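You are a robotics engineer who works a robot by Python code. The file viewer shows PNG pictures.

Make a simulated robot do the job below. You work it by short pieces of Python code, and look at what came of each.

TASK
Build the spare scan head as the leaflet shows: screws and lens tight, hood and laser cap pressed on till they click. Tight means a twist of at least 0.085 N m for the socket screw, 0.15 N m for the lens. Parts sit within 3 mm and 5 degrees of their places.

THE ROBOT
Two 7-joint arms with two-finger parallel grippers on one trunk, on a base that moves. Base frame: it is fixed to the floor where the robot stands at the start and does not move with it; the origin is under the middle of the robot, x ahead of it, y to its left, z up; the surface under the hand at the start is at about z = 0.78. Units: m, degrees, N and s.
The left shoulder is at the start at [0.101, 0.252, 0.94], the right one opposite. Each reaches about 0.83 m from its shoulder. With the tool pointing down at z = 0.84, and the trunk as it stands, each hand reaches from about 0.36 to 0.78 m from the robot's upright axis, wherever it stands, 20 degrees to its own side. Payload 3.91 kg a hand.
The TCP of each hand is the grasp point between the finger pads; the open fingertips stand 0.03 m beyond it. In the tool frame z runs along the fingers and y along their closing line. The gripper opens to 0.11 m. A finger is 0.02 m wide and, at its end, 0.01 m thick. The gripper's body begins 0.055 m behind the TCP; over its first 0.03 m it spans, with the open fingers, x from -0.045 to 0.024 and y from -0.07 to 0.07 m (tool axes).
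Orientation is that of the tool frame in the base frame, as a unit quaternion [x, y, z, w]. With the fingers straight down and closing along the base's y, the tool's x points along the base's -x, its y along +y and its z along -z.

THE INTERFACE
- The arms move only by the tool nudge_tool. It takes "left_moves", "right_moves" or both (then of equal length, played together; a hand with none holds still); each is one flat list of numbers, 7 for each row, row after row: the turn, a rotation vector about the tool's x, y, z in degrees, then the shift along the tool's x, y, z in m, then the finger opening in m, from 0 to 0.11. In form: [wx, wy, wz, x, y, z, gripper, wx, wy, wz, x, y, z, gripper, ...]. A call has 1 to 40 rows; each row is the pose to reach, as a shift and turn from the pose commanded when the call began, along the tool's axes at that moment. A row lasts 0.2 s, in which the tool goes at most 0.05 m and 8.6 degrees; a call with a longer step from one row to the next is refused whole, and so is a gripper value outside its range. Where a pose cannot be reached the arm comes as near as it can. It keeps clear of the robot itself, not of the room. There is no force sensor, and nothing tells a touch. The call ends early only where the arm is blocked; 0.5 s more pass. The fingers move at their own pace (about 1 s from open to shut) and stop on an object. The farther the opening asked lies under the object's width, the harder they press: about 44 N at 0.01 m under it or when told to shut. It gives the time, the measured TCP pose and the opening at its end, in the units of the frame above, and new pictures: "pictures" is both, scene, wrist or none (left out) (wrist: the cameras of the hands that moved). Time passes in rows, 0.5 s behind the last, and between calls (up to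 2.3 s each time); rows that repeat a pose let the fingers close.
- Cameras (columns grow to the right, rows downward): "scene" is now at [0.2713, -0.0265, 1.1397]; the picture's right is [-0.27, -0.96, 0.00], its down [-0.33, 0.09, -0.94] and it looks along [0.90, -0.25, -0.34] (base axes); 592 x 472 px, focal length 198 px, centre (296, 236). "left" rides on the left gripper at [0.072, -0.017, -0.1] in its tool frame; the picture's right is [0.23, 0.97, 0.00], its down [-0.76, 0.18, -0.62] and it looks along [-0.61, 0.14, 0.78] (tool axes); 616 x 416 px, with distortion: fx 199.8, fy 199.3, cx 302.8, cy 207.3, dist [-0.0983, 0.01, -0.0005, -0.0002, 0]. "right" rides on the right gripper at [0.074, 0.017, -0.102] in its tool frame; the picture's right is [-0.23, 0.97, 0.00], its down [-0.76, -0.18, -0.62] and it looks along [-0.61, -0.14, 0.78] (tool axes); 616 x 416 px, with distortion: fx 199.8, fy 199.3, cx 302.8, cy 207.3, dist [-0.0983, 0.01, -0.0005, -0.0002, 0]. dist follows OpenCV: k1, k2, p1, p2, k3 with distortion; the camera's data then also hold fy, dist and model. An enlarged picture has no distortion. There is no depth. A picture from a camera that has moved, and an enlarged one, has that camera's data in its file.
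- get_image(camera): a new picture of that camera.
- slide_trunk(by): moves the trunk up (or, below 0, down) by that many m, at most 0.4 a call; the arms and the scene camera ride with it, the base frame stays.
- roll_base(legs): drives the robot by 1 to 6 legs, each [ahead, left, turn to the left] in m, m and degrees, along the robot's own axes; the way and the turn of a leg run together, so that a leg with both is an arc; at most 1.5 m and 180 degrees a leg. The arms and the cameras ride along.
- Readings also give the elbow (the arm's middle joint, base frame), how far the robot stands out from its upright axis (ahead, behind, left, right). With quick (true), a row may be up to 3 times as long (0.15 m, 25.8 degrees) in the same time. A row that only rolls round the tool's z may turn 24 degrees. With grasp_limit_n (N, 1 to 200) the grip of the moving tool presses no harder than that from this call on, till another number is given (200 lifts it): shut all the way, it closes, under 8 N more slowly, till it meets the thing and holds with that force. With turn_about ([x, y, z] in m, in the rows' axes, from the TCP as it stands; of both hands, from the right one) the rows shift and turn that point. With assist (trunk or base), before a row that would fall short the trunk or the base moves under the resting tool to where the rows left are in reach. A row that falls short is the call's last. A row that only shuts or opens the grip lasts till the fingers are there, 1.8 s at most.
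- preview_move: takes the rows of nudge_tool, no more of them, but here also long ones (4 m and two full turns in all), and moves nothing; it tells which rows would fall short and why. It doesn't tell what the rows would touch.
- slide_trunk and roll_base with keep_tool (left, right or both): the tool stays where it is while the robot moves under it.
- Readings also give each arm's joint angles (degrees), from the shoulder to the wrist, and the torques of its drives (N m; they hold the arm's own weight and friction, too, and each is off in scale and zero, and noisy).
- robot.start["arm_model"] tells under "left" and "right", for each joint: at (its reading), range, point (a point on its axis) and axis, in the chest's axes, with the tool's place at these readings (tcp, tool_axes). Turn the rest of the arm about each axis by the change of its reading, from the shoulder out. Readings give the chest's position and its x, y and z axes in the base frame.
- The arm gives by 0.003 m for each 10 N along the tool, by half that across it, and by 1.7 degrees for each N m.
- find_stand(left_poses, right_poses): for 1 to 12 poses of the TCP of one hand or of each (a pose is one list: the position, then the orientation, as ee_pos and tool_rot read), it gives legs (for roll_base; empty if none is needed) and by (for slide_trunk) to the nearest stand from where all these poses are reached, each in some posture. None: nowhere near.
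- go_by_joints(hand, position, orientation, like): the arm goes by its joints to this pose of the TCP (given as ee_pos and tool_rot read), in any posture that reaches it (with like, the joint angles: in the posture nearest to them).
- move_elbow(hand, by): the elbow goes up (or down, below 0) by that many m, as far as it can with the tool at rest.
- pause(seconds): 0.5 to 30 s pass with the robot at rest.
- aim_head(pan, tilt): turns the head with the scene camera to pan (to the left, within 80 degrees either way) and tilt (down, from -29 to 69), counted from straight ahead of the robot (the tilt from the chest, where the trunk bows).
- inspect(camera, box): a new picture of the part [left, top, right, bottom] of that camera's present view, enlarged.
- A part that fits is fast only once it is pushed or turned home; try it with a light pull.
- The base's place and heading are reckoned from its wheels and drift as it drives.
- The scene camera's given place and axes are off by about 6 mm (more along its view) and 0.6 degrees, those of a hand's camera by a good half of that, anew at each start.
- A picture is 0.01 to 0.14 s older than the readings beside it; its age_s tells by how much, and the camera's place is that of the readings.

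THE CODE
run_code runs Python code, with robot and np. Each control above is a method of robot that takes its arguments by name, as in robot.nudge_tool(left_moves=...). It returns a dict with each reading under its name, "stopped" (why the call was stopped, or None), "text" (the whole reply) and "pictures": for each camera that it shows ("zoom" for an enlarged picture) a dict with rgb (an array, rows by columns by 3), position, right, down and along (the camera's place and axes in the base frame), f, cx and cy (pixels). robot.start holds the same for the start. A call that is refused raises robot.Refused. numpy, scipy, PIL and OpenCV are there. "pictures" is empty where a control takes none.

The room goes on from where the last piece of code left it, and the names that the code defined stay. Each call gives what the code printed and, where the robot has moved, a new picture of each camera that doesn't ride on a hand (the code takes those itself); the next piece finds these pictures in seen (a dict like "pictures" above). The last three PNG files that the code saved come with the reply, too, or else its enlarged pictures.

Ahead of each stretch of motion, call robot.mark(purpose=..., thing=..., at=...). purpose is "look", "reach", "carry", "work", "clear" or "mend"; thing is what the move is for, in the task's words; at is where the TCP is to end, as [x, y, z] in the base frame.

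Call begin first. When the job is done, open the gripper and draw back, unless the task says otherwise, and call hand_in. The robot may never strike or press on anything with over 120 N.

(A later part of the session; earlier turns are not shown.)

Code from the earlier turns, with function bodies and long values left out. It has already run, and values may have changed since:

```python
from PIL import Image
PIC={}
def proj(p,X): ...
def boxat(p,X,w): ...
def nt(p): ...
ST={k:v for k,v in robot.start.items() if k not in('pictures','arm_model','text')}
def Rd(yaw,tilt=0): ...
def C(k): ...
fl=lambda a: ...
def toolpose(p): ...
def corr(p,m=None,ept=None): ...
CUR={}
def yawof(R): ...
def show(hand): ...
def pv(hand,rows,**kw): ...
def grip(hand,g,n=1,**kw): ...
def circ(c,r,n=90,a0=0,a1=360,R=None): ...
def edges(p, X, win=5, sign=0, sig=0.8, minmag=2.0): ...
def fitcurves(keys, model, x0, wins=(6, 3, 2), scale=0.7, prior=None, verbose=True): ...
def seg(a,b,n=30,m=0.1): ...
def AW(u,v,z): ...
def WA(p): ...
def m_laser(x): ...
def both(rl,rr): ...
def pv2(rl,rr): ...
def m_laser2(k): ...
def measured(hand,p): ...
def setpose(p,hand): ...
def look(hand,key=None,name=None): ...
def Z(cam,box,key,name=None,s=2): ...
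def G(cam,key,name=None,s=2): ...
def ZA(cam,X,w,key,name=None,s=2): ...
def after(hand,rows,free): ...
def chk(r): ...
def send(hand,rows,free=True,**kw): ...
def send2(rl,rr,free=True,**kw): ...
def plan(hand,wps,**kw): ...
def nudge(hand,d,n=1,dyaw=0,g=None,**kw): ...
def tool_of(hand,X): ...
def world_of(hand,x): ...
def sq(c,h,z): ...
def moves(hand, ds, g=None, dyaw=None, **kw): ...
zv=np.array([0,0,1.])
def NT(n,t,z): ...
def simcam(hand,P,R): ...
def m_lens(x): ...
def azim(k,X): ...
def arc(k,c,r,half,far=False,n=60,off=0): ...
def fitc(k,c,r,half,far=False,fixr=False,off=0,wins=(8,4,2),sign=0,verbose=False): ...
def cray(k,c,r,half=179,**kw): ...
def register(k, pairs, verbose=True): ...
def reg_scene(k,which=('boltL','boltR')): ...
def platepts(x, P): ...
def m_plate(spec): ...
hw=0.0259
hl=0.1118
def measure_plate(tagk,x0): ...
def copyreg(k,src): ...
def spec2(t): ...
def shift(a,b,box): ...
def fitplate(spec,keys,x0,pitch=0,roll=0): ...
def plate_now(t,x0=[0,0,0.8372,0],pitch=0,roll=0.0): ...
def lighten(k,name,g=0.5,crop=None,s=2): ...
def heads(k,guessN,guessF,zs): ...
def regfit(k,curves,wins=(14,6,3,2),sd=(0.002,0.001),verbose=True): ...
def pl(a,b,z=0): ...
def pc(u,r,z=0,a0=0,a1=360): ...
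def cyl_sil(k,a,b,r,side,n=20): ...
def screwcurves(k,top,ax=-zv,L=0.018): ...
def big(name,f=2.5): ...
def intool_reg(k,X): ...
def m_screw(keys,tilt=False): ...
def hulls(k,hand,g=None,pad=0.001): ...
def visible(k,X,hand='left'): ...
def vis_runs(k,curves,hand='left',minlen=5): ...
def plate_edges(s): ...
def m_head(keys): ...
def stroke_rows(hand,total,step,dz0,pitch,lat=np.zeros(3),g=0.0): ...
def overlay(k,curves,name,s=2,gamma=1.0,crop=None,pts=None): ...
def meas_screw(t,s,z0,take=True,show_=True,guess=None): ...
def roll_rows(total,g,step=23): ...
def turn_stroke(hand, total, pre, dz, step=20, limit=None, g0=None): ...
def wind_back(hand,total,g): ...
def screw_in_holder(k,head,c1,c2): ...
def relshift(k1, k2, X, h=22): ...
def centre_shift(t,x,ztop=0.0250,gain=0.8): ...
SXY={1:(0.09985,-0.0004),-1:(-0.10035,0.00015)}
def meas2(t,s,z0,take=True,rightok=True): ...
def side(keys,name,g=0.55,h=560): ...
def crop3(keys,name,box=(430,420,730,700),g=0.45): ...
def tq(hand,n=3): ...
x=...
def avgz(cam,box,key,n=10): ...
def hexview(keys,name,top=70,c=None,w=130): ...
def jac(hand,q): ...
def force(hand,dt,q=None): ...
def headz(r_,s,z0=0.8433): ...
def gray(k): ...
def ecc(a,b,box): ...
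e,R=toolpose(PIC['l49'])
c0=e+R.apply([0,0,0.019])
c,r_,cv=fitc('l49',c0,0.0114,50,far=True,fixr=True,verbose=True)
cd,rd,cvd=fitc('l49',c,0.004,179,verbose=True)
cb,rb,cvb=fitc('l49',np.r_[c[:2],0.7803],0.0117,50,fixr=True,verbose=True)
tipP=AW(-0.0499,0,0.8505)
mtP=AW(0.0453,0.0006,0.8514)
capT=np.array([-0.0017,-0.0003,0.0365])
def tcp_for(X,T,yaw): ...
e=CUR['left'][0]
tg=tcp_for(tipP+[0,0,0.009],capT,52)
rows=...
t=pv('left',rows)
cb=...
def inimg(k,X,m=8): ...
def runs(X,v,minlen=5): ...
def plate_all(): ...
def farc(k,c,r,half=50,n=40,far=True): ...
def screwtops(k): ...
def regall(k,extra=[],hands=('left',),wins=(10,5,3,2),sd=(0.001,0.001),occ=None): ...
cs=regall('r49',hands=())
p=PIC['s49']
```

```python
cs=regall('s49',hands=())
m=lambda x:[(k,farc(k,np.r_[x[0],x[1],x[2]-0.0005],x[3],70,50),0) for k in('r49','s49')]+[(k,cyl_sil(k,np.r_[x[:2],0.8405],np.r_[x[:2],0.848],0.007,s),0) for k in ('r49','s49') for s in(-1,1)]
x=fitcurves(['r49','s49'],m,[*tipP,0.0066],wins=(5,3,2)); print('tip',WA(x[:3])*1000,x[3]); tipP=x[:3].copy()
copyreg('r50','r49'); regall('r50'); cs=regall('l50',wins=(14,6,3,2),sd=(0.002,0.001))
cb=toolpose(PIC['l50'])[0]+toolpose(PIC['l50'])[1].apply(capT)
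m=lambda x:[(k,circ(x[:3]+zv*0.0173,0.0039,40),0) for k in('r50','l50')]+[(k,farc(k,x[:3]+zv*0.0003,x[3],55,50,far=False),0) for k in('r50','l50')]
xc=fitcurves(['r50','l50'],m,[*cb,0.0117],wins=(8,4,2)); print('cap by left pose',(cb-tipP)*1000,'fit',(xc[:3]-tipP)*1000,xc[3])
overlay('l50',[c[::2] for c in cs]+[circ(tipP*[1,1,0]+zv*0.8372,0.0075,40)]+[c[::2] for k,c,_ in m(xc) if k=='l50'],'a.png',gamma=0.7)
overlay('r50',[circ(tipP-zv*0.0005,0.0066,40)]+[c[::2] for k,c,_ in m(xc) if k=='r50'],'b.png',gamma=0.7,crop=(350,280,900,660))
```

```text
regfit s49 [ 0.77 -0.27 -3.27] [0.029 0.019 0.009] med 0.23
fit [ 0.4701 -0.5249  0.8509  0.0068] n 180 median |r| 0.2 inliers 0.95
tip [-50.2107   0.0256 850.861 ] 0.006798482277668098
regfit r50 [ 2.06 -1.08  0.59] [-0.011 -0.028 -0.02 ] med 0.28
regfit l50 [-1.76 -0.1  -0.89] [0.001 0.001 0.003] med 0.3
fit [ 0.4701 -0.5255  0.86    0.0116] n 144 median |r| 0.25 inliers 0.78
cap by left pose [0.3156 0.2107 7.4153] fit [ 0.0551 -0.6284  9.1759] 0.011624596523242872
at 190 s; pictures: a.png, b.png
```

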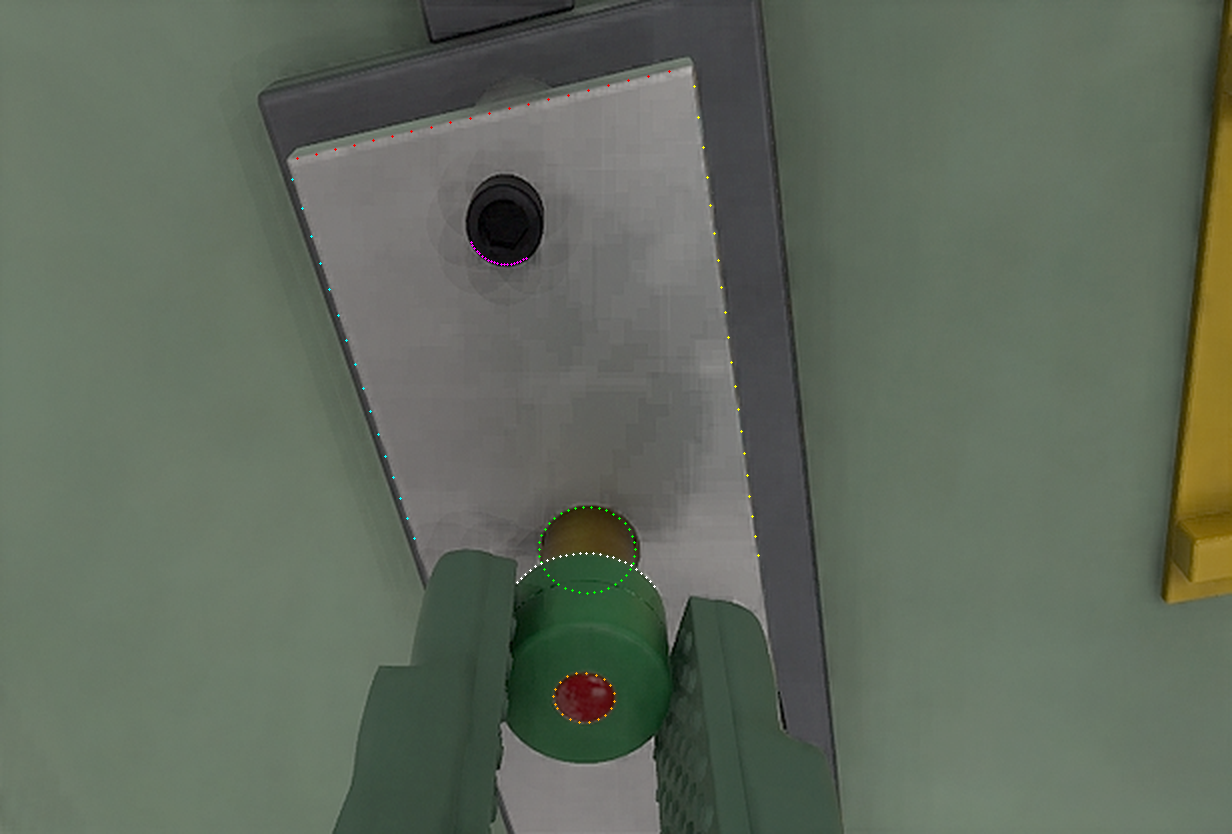

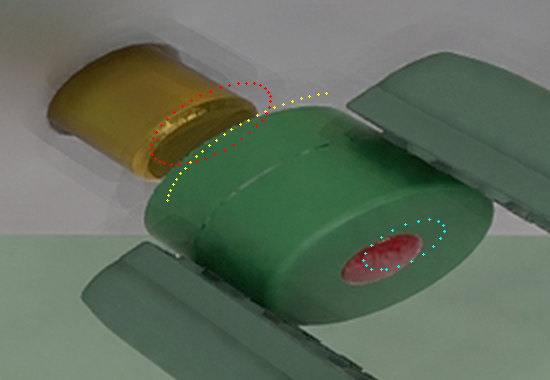

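```python
print(PIC['r49']['cx'],PIC['r49']['cy'],PIC['r50']['cx'],PIC['r50']['cy'],PIC['r49']['along'],PIC['r14']['along'])
copyreg('r50','r49'); cs=regall('r50',extra=[cyl_sil('r50',np.r_[tipP[:2],0.8405],np.r_[tipP[:2],0.848],0.007,s) for s in(-1,1)],wins=(3,2),sd=(0.0005,0.0005))
xc=fitcurves(['r50','l50'],m,[*cb,0.0117],wins=(8,4,2)); print('cap by left pose',(cb-tipP)*1000,'fit',(xc[:3]-tipP)*1000,xc[3])
overlay('r50',cs+[circ(tipP-zv*0.0005,0.0066,40)]+[c[::2] for k,c,_ in m(xc) if k=='r50'],'b.png',gamma=0.7)
```

```text
-687.6 291.2 -692.9 280.6 [ 0.6067 -0.1442 -0.7817] [ 0.6068 -0.1442 -0.7817]
regfit r50 [-0.1  -0.05  0.09] [-0.001 -0.001  0.001] med 0.27
fit [ 0.4708 -0.5243  0.8582  0.0121] n 180 median |r| 0.52 inliers 0.71
cap by left pose [0.3156 0.2107 7.4153] fit [0.7799 0.5901 7.3778] 0.012112296352712234
at 190 s; pictures: b.png
```

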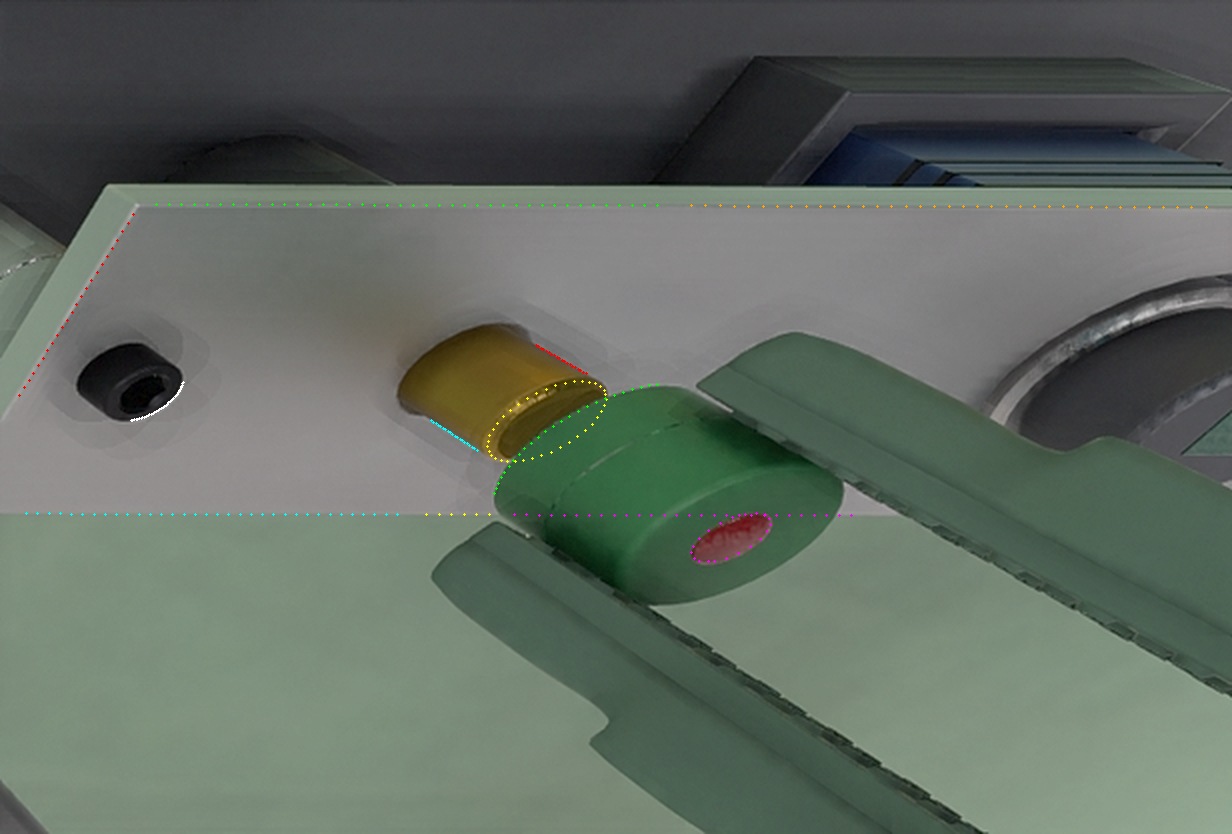

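```python
t0=np.array(ST['left_joint torques']); e0=CUR['left'][0].copy()
d=np.array([-0.0005,-0.0004,0])
r=send('left',moves('left',[d-zv*z for z in(0.003,0.006,0.009,0.012,0.014)]),free=False); show('left')
print('moved',(CUR['left'][0]-e0)*1000,'F',force('left',np.array(ST['left_joint torques'])-t0))
def capmeas(t,z0):
    Z('left',[215,85,395,220],'l'+t); ZA('right',AW(-0.0499,0,0.852),100,'r'+t)
    k='r'+t; copyreg(k,'r49'); regall(k,wins=(3,2),sd=(0.0005,0.0005))
    c0=np.r_[tipP[:2],z0]
    mm=lambda x:[(k,circ(np.r_[tipP[:2],x[0]+0.0173],0.0039,40),0),(k,farc(k,np.r_[tipP[:2],x[0]+0.0003],0.0117,55,50,far=False),0)]
    z=fitcurves([k],mm,[z0],wins=(8,4,2))[0]; print('cap bottom under tip top by',(tipP[2]-z)*1000)
    overlay(k,[c[::2] for _,c,_ in mm([z])],'b.png',gamma=0.7,crop=(300,230,900,660)); overlay('l'+t,[],'a.png',gamma=0.7,crop=(350,450,850,834)); return z
z=capmeas('51',CUR['left'][0][2]-0.0365-0.0009)
```

```text
left tcp [ 0.4697 -0.5272  0.8858] yaw 52.01 lean [-0.19 -0.03] grip 0.022 q [131.8, 3.6, -102.5, 93.9, -79.8, 77.6, -7.8] tq [14.77, 1.78, 8.09, 0.34, 0.08, -0.19, -0.16]
moved [-1.3448 -1.4326 -9.8252] F [-0.5879 -1.7371 -9.0743]
regfit r51 [-0.31  0.2   0.27] [ 0.005 -0.001  0.007] med 0.34
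fit [0.8489] n 90 median |r| 0.74 inliers 0.59
cap bottom under tip top by 1.9142733009431812
at 191 s; pictures: scene, b.png, a.png
```

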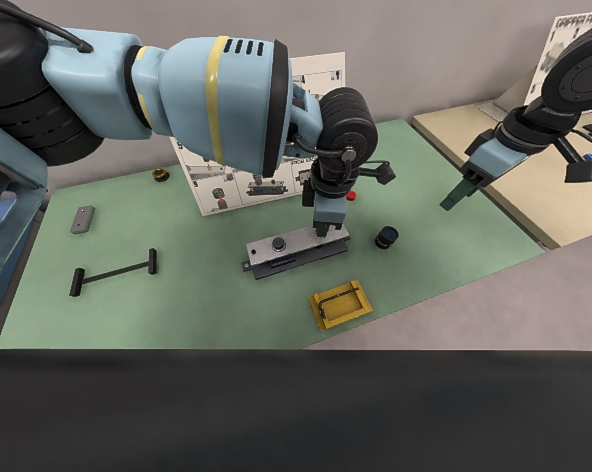

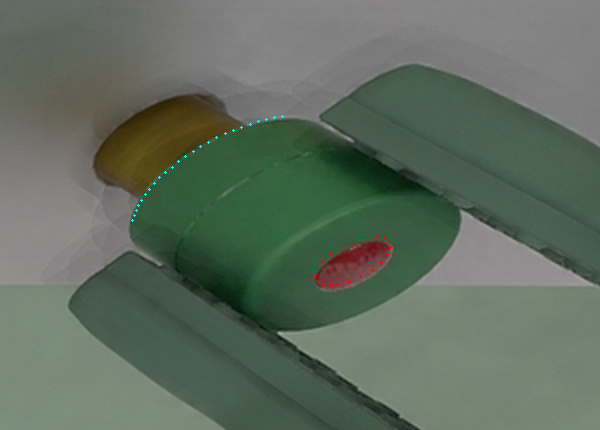

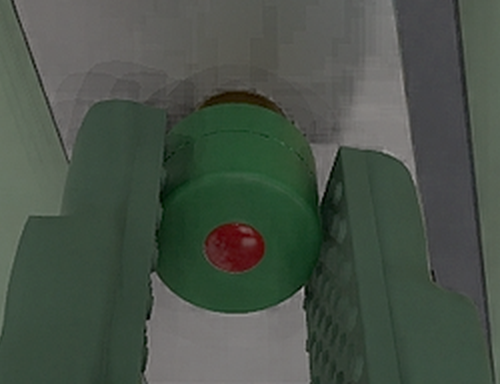

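```python
def capfit(t,z):
    l,k='l'+t,'r'+t; setpose(PIC[l],'left'); regall(l,wins=(14,6,3,2),sd=(0.002,0.001))
    mm=lambda x:[(q,circ(x[:3]+zv*0.0173,0.0039,40),0) for q in(k,l)]+[(q,farc(q,x[:3]+zv*0.0003,0.012,55,50,far=False),0) for q in(k,l)]
    x=fitcurves([k,l],mm,[*tipP[:2],z],wins=(8,4,2)); cb=toolpose(PIC[l])[0]+toolpose(PIC[l])[1].apply(capT)
    print('fit',(x-tipP)*1000,'by pose',(cb-tipP)*1000,'in tool',intool_reg(l,x)*1000); return x
xc=capfit('51',z)
```

```text
regfit l51 [-1.16  0.2   0.41] [ 0.002 -0.001  0.006] med 0.41
fit [ 0.4701 -0.5254  0.8495] n 180 median |r| 0.54 inliers 0.74
fit [-0.001  -0.5059 -1.3341] by pose [-0.3969 -0.8941 -1.1076] in tool [-2.2502 -0.3737 36.7251]
at 191 s; pictures: none, as the robot has not moved
```

```python
robot.mark(purpose='work',thing='laser cap',at=fl(tcp_for(tipP-[0,0,0.008],capT,52)))
d=np.array([0.0003,0.0009,0])
r=send('left',moves('left',[d,d-zv*0.002,d-zv*0.004]),free=False); show('left')
print('moved',(CUR['left'][0]-e0)*1000,'F',force('left',np.array(ST['left_joint torques'])-t0))
z=capmeas('52',CUR['left'][0][2]-0.0365-0.0002); xc=capfit('52',z)
```

```text
left tcp [ 0.4697 -0.5258  0.8806] yaw 51.99 lean [-0.28 -0.09] grip 0.022 q [131.3, 3.8, -102.8, 94.2, -80.3, 77.1, -7.6] tq [15.01, 1.75, 8.17, -0.02, 0.1, -0.08, -0.22]
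moved [ -1.3335  -0.1017 -15.0471] F [-0.2923 -1.7407 -8.6131]
regfit r52 [-0.16  0.16  0.21] [ 0.004 -0.002  0.003] med 0.34
fit [0.8442] n 90 median |r| 0.66 inliers 0.62
cap bottom under tip top by 6.623126646403188
regfit l52 [-0.95 -0.38  0.7 ] [ 0.001 -0.002  0.006] med 0.41
fit [ 0.4703 -0.5247  0.8443] n 180 median |r| 0.61 inliers 0.67
fit [ 0.251   0.2416 -6.5182] by pose [-0.235  -0.1836 -6.0406] in tool [-2.3363 -0.4225 36.9746]
at 192 s; pictures: scene, b.png, a.png
```

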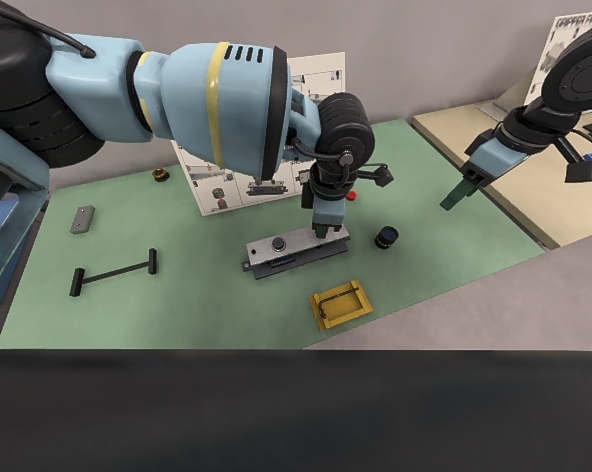

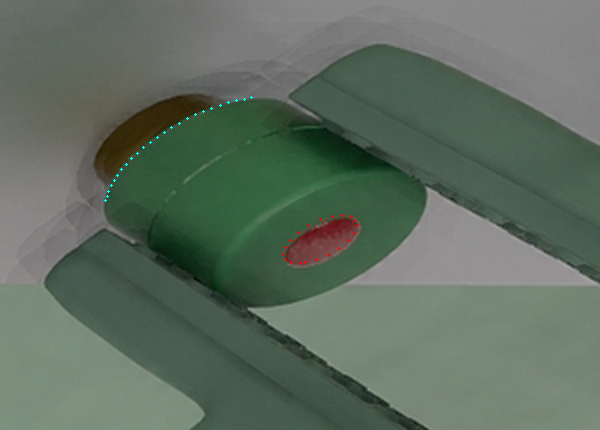

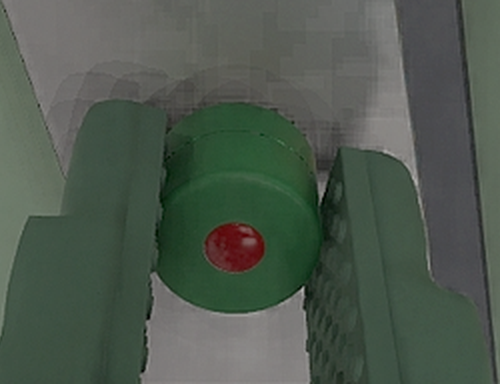

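```python
r=send('left',moves('left',[-zv*z for z in (0.002,0.004,0.006,0.0075)]),free=False); show('left')
print('moved',(CUR['left'][0]-e0)*1000,'F',force('left',np.array(ST['left_joint torques'])-t0))
z=capmeas('53',CUR['left'][0][2]-0.0365); xc=capfit('53',z)
```

```text
left tcp [ 0.4691 -0.5263  0.8806] yaw 52.13 lean [-0.07 -0.08] grip 0.022 q [131.2, 3.7, -102.9, 94.1, -80.5, 77.2, -7.6] tq [11.08, 0.35, 3.83, 0.88, -0.12, -0.48, -0.17]
moved [ -1.8781  -0.5368 -15.039 ] F [ -0.4435  -3.169  -21.5416]
regfit r53 [-0.5   0.58  0.35] [0.008 0.001 0.016] med 0.18
fit [0.8432] n 90 median |r| 0.75 inliers 0.57
cap bottom under tip top by 7.697005282030545
regfit l53 [-0.63  0.15 -0.64] [ 0.001 -0.002  0.002] med 0.4
fit [ 0.4699 -0.525   0.8436] n 180 median |r| 0.65 inliers 0.6
fit [-0.1187 -0.0841 -7.2775] by pose [-0.3273 -0.078  -7.3707] in tool [-1.8231 -0.4684 36.4065]
at 193 s; pictures: scene, b.png, a.png
```

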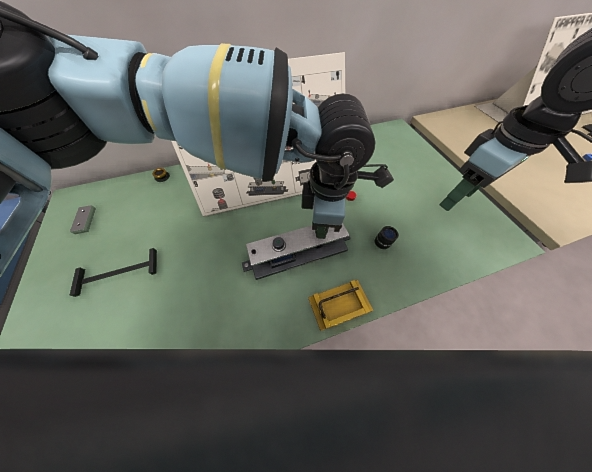

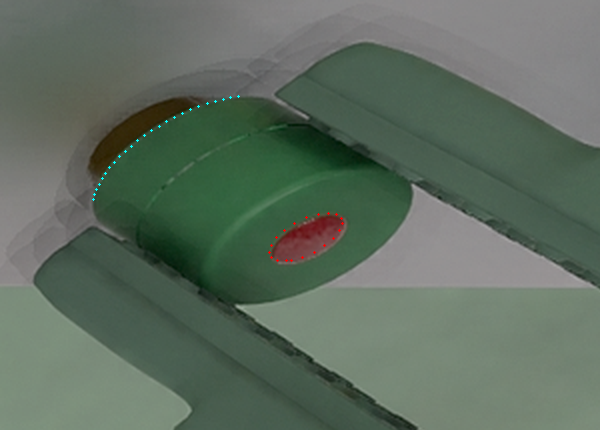

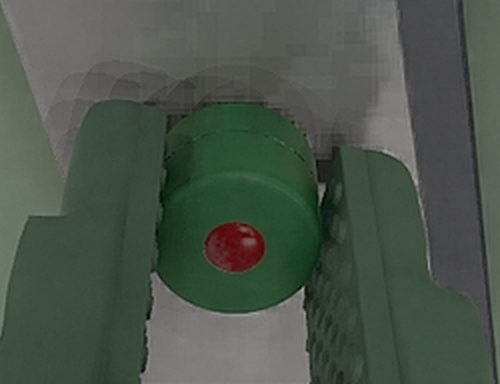

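```python
r=send('left',moves('left',[-zv*z for z in (0.002,0.0045,0.0045,0.0,-0.005,-0.010,-0.0135)]),free=False); show('left')
print('moved',(CUR['left'][0]-e0)*1000,'F',force('left',np.array(ST['left_joint torques'])-t0))
z=capmeas('54',CUR['left'][0][2]-0.0365-0.0005); xc=capfit('54',z)
```

```text
left tcp [ 0.468  -0.5256  0.884 ] yaw 52.01 lean [-0.08 -0.13] grip 0.022 q [131.5, 3.8, -102.5, 94.5, -80.3, 77.5, -7.3] tq [17.65, 1.91, 11.27, -0.19, 0.51, 0.24, -0.24]
moved [ -2.9913   0.1357 -11.6476] F [-1.5468 -0.0574  0.5638]
regfit r54 [0.03 0.11 0.4 ] [ 0.008 -0.007 -0.002] med 0.23
fit [0.8472] n 83 median |r| 0.91 inliers 0.4
cap bottom under tip top by 3.656217618789981
regfit l54 [-0.17 -0.15  0.11] [ 0.001 -0.004  0.004] med 0.41
fit [ 0.4695 -0.5242  0.8475] n 180 median |r| 0.54 inliers 0.72
fit [-0.5864  0.6824 -3.3486] by pose [-0.9735  0.2554 -3.2284] in tool [-2.2751 -0.3423 36.6188]
at 195 s; pictures: scene, b.png, a.png
```

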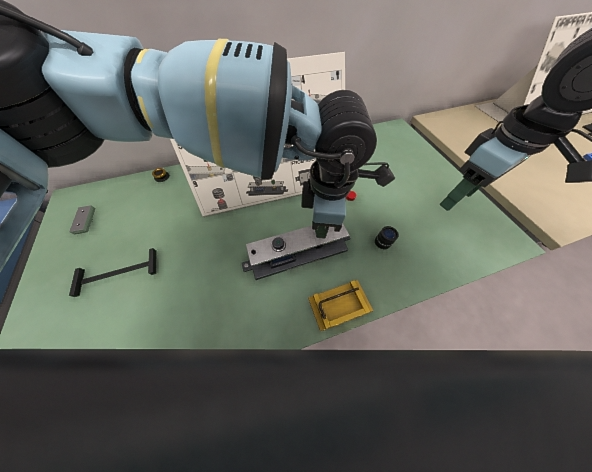

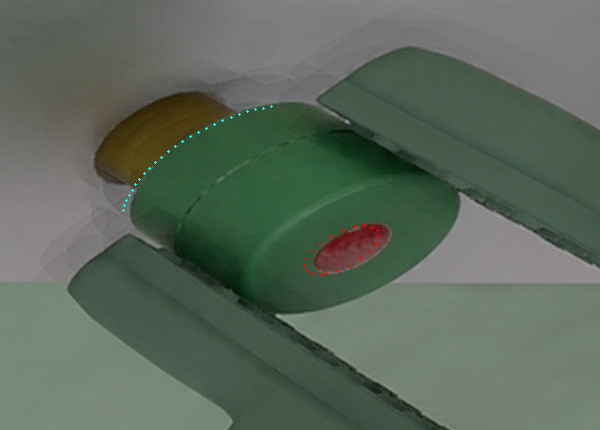

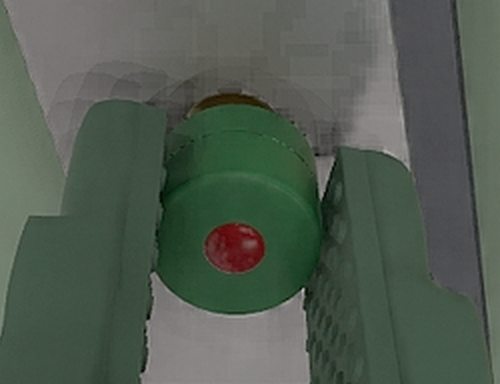

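```python
B=AW(-0.0502,0,0.839)
p=G('right','_tmp'); bx=boxat(corr(p),B,40); print(bx)
avgz('right',bx,'r54b',6); PIC['r54b']['rgb']=PIC['r54b']['avg'].astype(np.uint8); overlay('r54b',[],'a.png',gamma=0.5)
im=Image.new('RGB',(1500,1000))
for i,k in enumerate(('r49','r50','r51','r52','r53','r54')):
    c=2*proj(C(k),B)[0]
    im.paste(overlay(k,[],None,gamma=0.5).crop((int(c[0]-100),int(c[1]-100),int(c[0]+100),int(c[1]+100))).resize((500,500),Image.LANCZOS),(500*(i%3),500*(i//3)))
im.save('b.png')
ZA('scene',AW(-0.0502,0,0.825),50,'s54'); overlay('s54',[],'c.png',gamma=0.5)
```

```text
[np.float64(482.0489697515465), np.float64(173.72426099620563), np.float64(522.0489697515466), np.float64(200.73724800919263)]
noise 3.71
at 195 s; pictures: a.png, b.png, c.png
```

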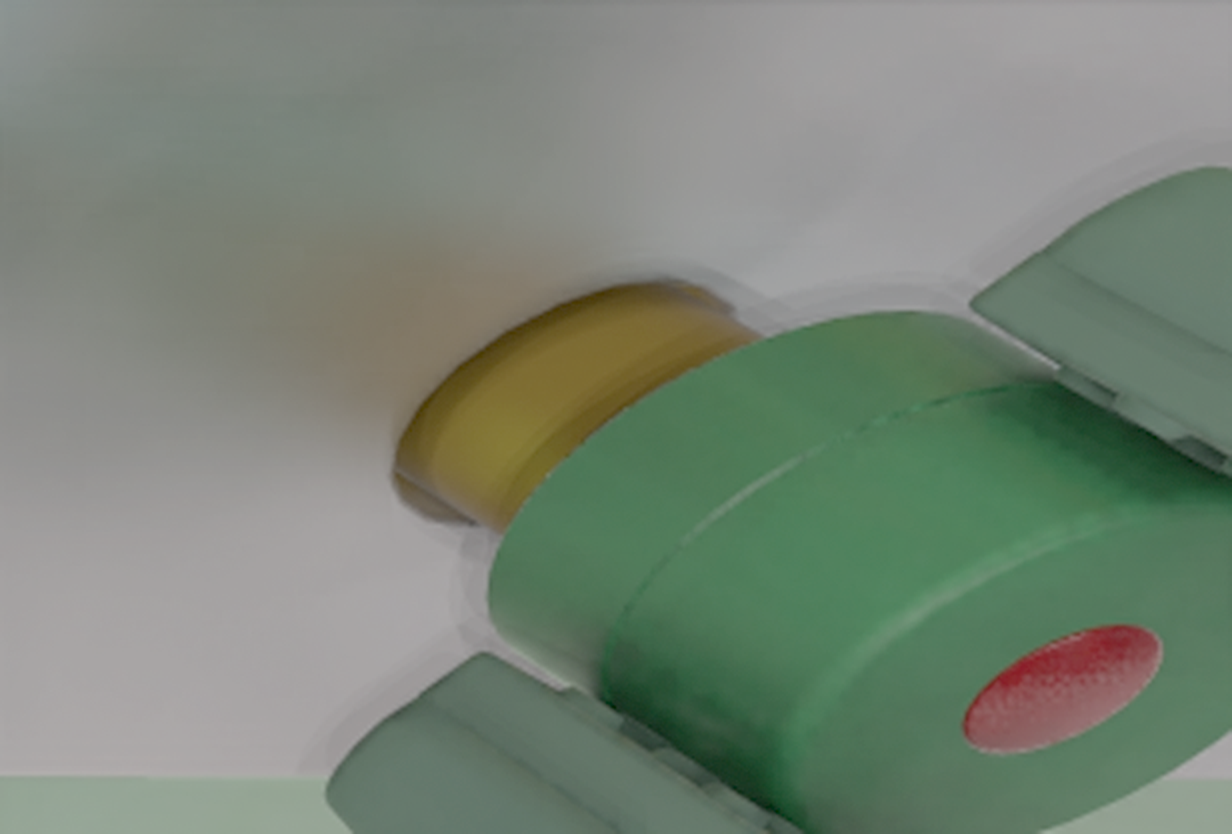

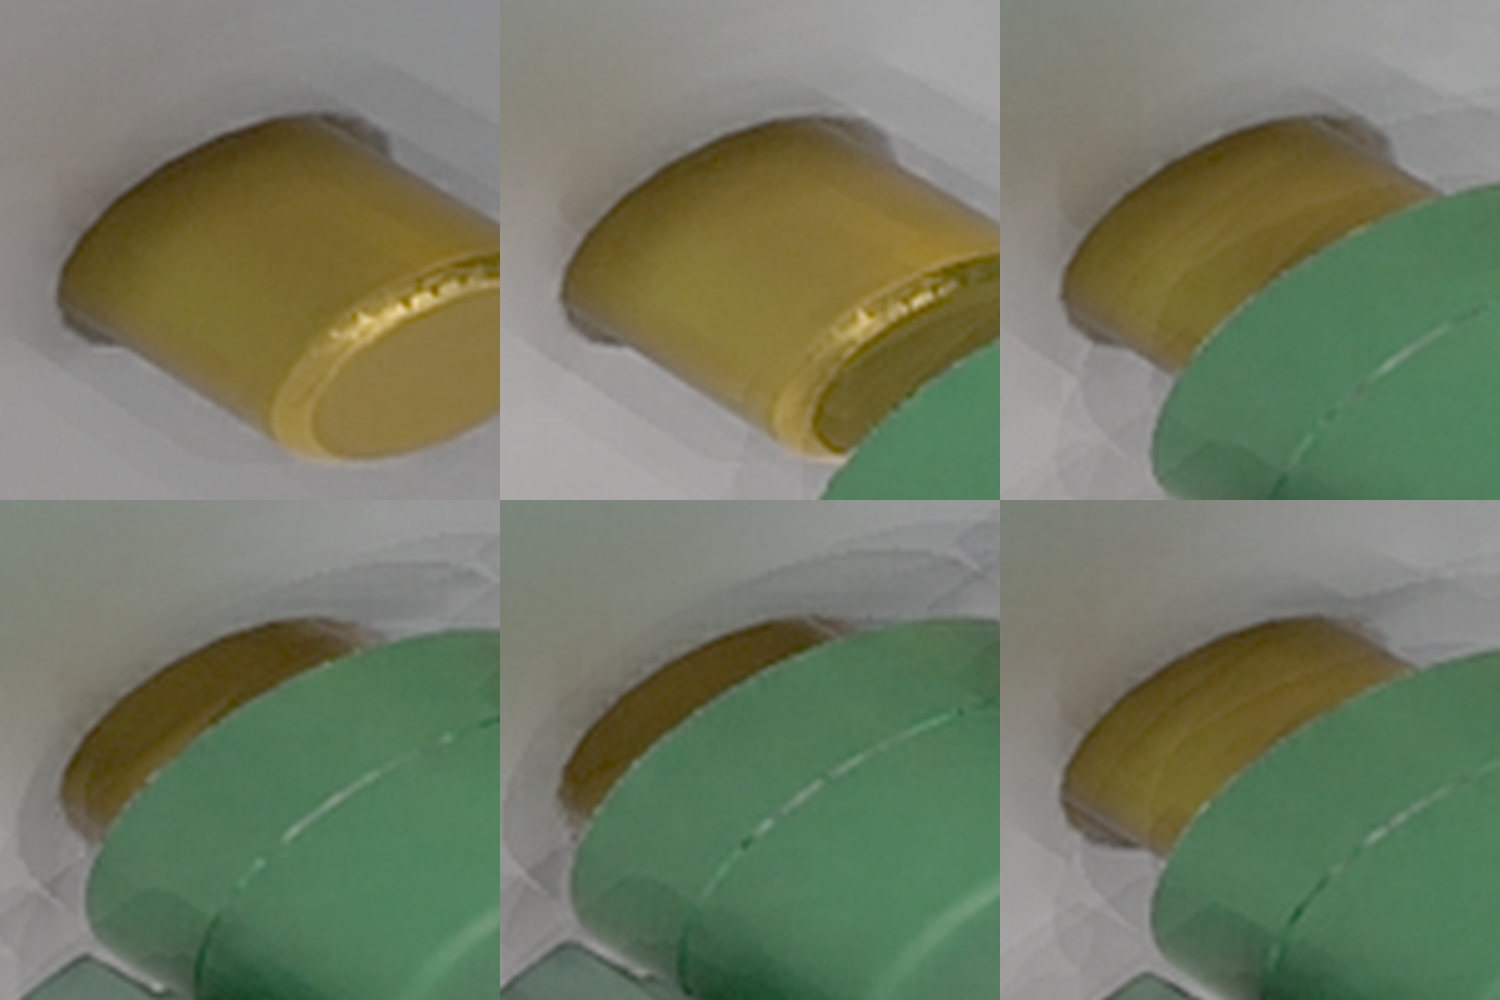

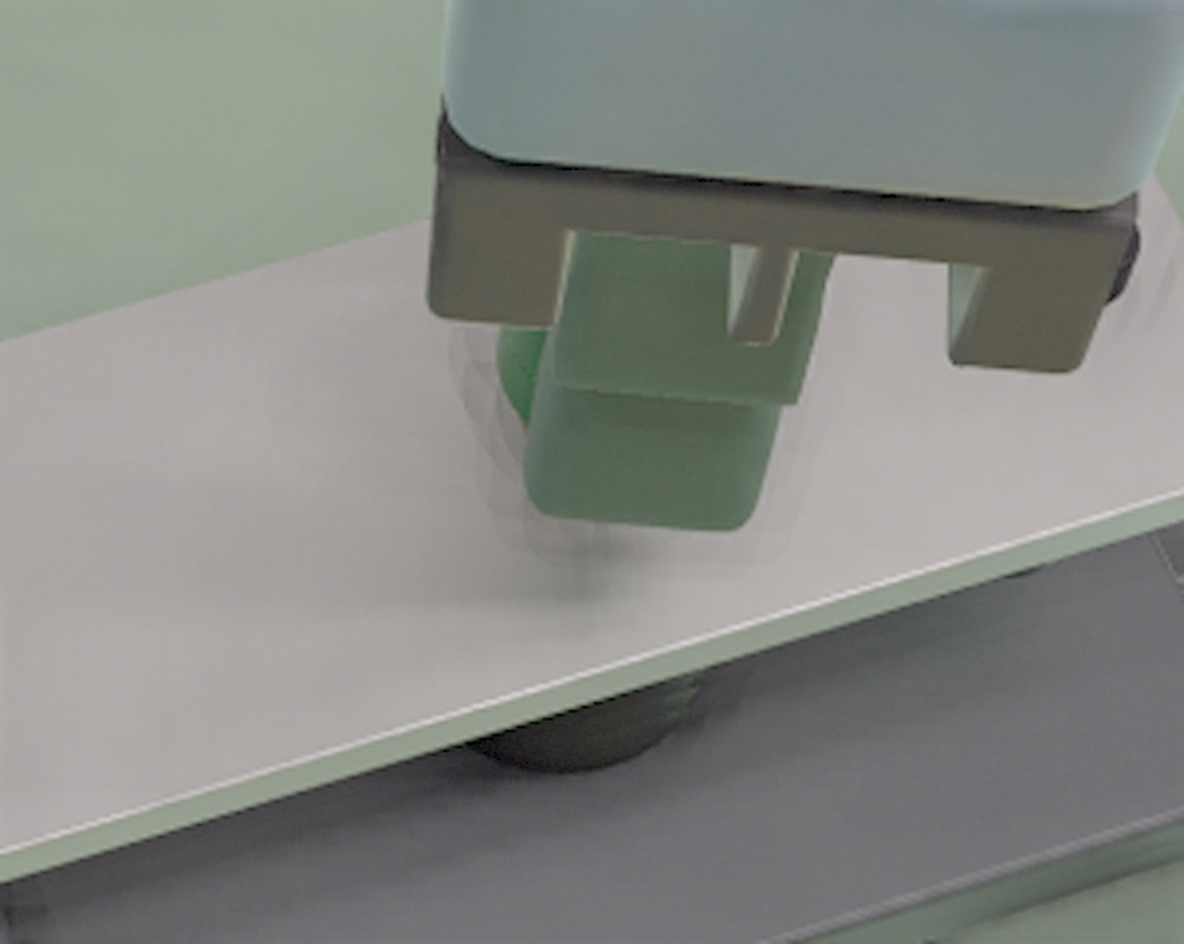

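```python
LX=AW(-0.0502,0,0)
for k,n in (('s10','a.png'),('s12','b.png'),('r8b','c.png')):
    overlay(k,[circ(LX+zv*z,r,40) for z,r in((0.8505,0.007),(0.8312,0.007))],n,gamma=0.6)
print([k for k in PIC if k[0] in 'lrs' and (k[1:3] in('9','10','11','12','13','14') or k[1]=='9')])
```

```text
['r9', 's9', 'l10', 'r10', 's10', 'l10b', 'r10b', 's10b', 'l11', 'r11', 'r12', 's12', 'l12a', 'l12b', 'l12scr', 'l12cap', 'r14', 's14', 'l14a', 'l14b']
at 195 s; pictures: a.png, b.png, c.png
```

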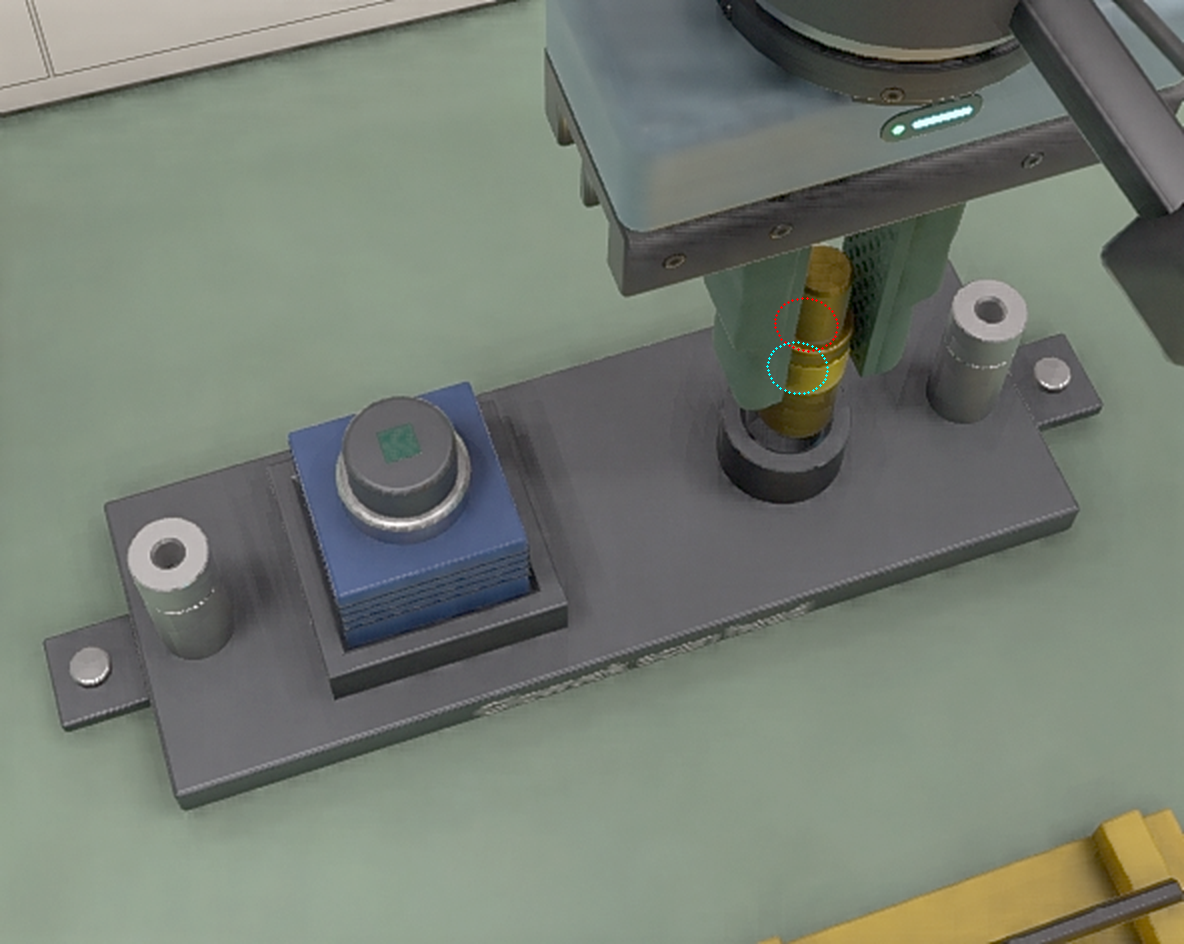

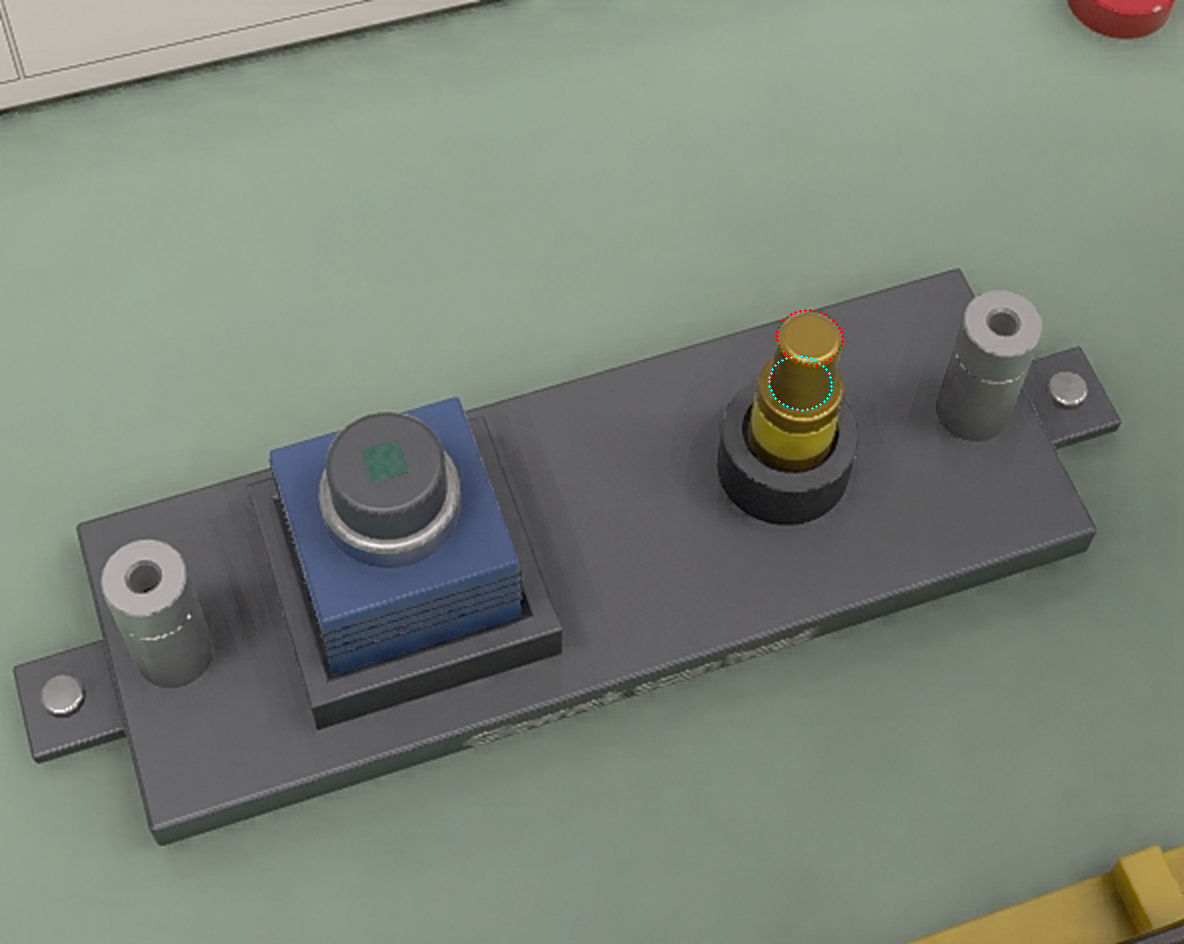

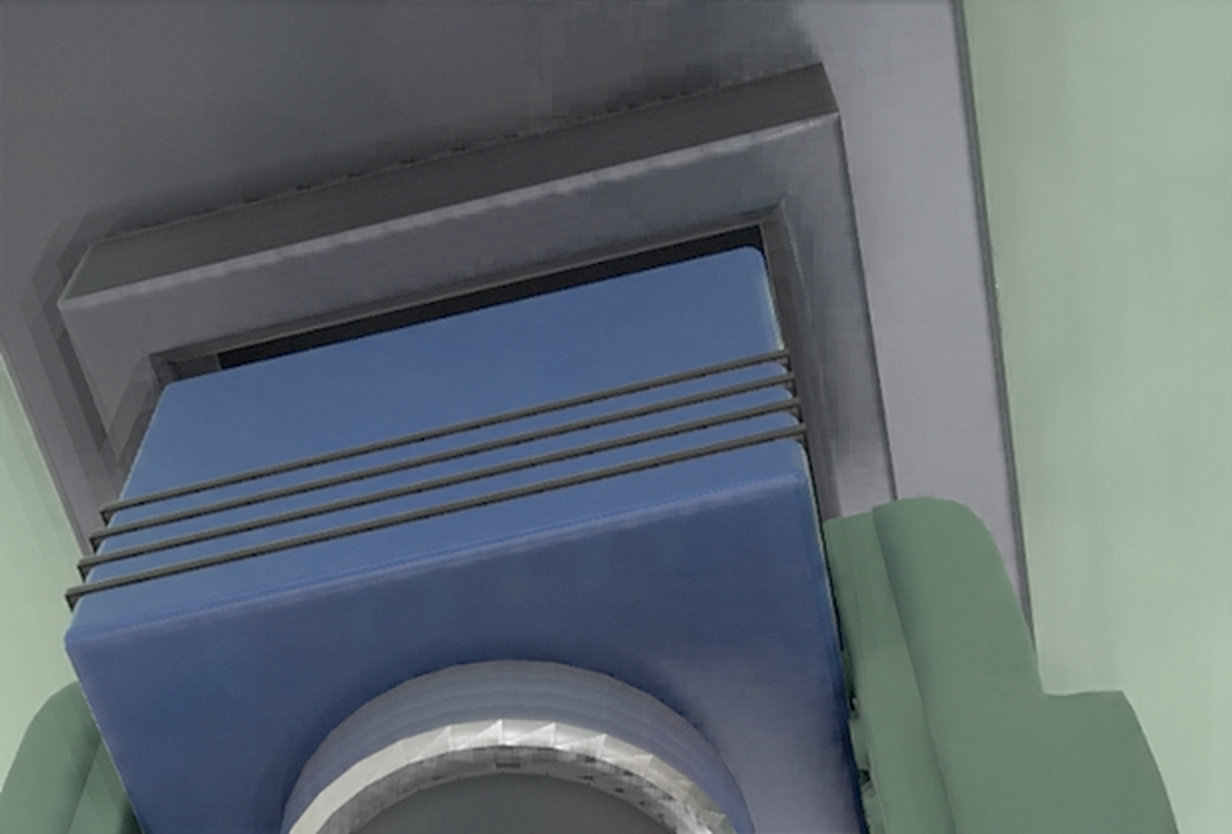

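```python
robot.mark(purpose='mend',thing='laser cap',at=fl(tcp_for(tipP-[0,0,0.0075],capT,52)))
d=np.array([0.0006,-0.0004,0])
r=send('left',moves('left',[zv*0.003+d*0.5,zv*0.0075+d,zv*0.0075+d,zv*0.005+d]),free=False); show('left')
t1=np.array(ST['left_joint torques']); print('F',force('left',t1-t0))
z=capmeas('55',CUR['left'][0][2]-0.0365-0.0002); xc=capfit('55',z); e1=CUR['left'][0].copy()
```

```text
left tcp [ 0.4697 -0.5266  0.8888] yaw 51.98 lean [-0.12 -0.09] grip 0.022 q [131.9, 3.9, -102.0, 94.3, -79.8, 78.1, -7.6] tq [17.42, 2.55, 10.57, -0.46, 0.12, 0.09, -0.22]
F [-0.0247 -1.1006 -1.2512]
regfit r55 [0.05 0.   0.08] [ 0.003 -0.002 -0.004] med 0.2
fit [0.8528] n 90 median |r| 0.78 inliers 0.51
cap bottom under tip top by -1.887199515231086
regfit l55 [-0.68  0.48  0.3 ] [ 0.003 -0.002  0.008] med 0.42
fit [ 0.4706 -0.5247  0.8527] n 180 median |r| 0.47 inliers 0.72
fit [0.5605 0.2135 1.8016] by pose [ 0.159  -0.1422  1.7322] in tool [-2.2273 -0.3972 36.4293]
at 196 s; pictures: scene, b.png, a.png
```

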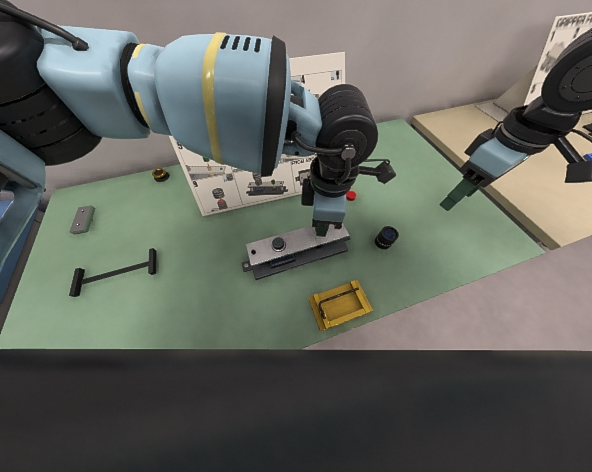

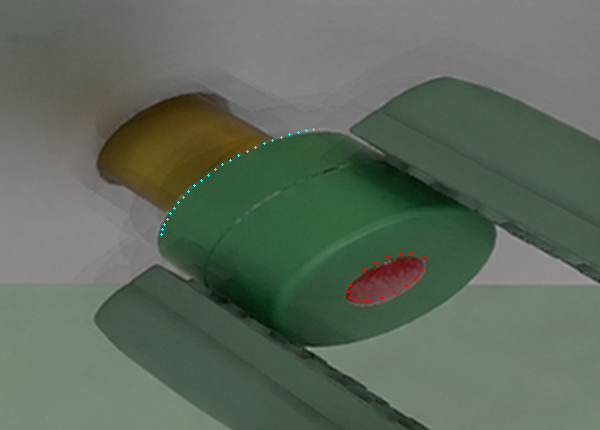

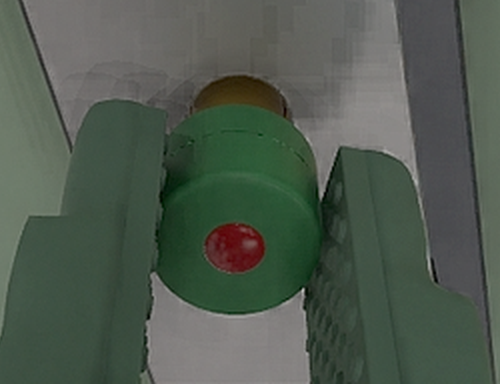

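```python
CMDZ=0
def pressstep(t,zs,d=np.zeros(3)):
    global CMDZ
    r=send('left',moves('left',[d-zv*z for z in zs]),free=False); CMDZ+=zs[-1]; show('left')
    print('cmd',round(CMDZ*1000,1),'moved',(CUR['left'][0]-e1)*1000,'F',force('left',np.array(ST['left_joint torques'])-t1))
    z=capmeas(t,CUR['left'][0][2]-0.0365-0.0002); return capfit(t,z)
xc=pressstep('56',(0.002,0.004,0.006))
```

```text
left tcp [ 0.47   -0.525   0.8838] yaw 52.05 lean [-0.12  0.02] grip 0.022 q [131.4, 3.9, -102.4, 94.2, -80.3, 77.7, -7.6] tq [18.0, 2.42, 10.77, -0.1, 0.07, 0.06, -0.18]
cmd 6.0 moved [ 0.3542  1.6529 -4.9608] F [-0.2588  0.3409  1.1096]
regfit r56 [-0.1  -0.03  0.15] [ 0.003 -0.003 -0.001] med 0.25
fit [0.8471] n 90 median |r| 0.78 inliers 0.56
cap bottom under tip top by 3.725814662290383
regfit l56 [-0.99 -1.36 -0.01] [-0.001 -0.002  0.004] med 0.35
fit [ 0.4707 -0.5247  0.8471] n 180 median |r| 0.49 inliers 0.72
fit [ 0.6261  0.2537 -3.79  ] by pose [ 0.1935 -0.2651 -3.546 ] in tool [-2.3754 -0.3225 36.7433]
at 197 s; pictures: scene, b.png, a.png
```

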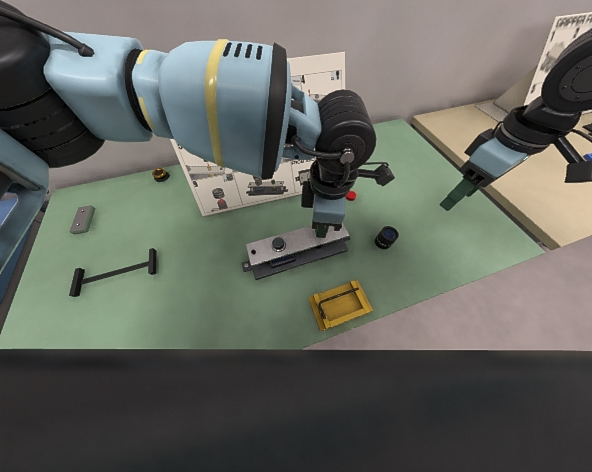

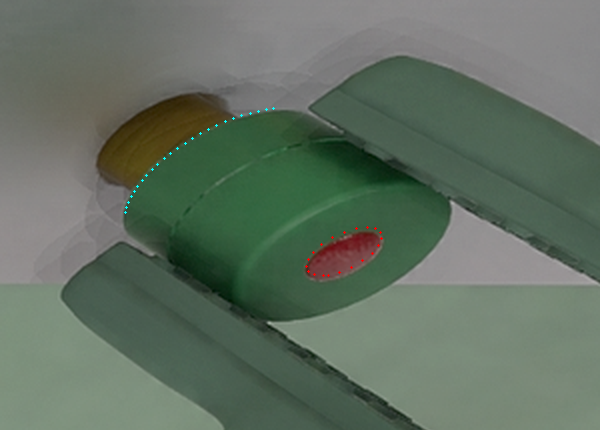

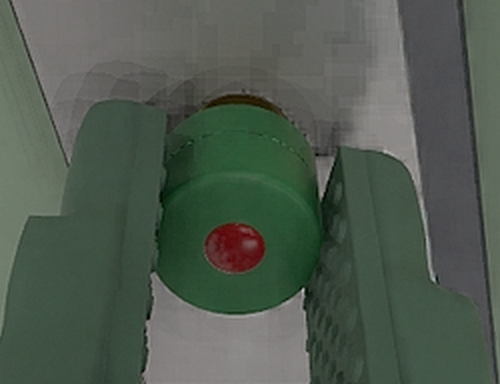

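```python
xc=pressstep('57',(0.002,0.005,0.008,0.011,0.014,0.017,0.0185),d=np.array([-0.0002,0,0]))
```

```text
left tcp [ 0.4682 -0.5261  0.8795] yaw 52.11 lean [ 0.  -0.4] grip 0.022 q [130.8, 3.8, -102.6, 94.1, -81.2, 77.2, -7.4] tq [6.25, 0.98, 0.2, 1.33, -0.18, -0.52, -0.17]
cmd 24.5 moved [-1.504   0.5713 -9.2918] F [  0.33    -2.2818 -32.0737]
regfit r57 [-0.76  0.83  0.36] [0.011 0.004 0.021] med 0.11
fit [0.8427] n 90 median |r| 0.85 inliers 0.44
cap bottom under tip top by 8.139145345087528
regfit l57 [ 0.43 -0.33  0.11] [ 0.    -0.005  0.002] med 0.37
fit [ 0.4703 -0.5253  0.8431] n 180 median |r| 0.68 inliers 0.61
fit [ 0.2418 -0.3605 -7.7349] by pose [-0.1532 -0.5821 -7.7576] in tool [-2.1173 -0.4758 36.4758]
at 198 s; pictures: scene, b.png, a.png
```

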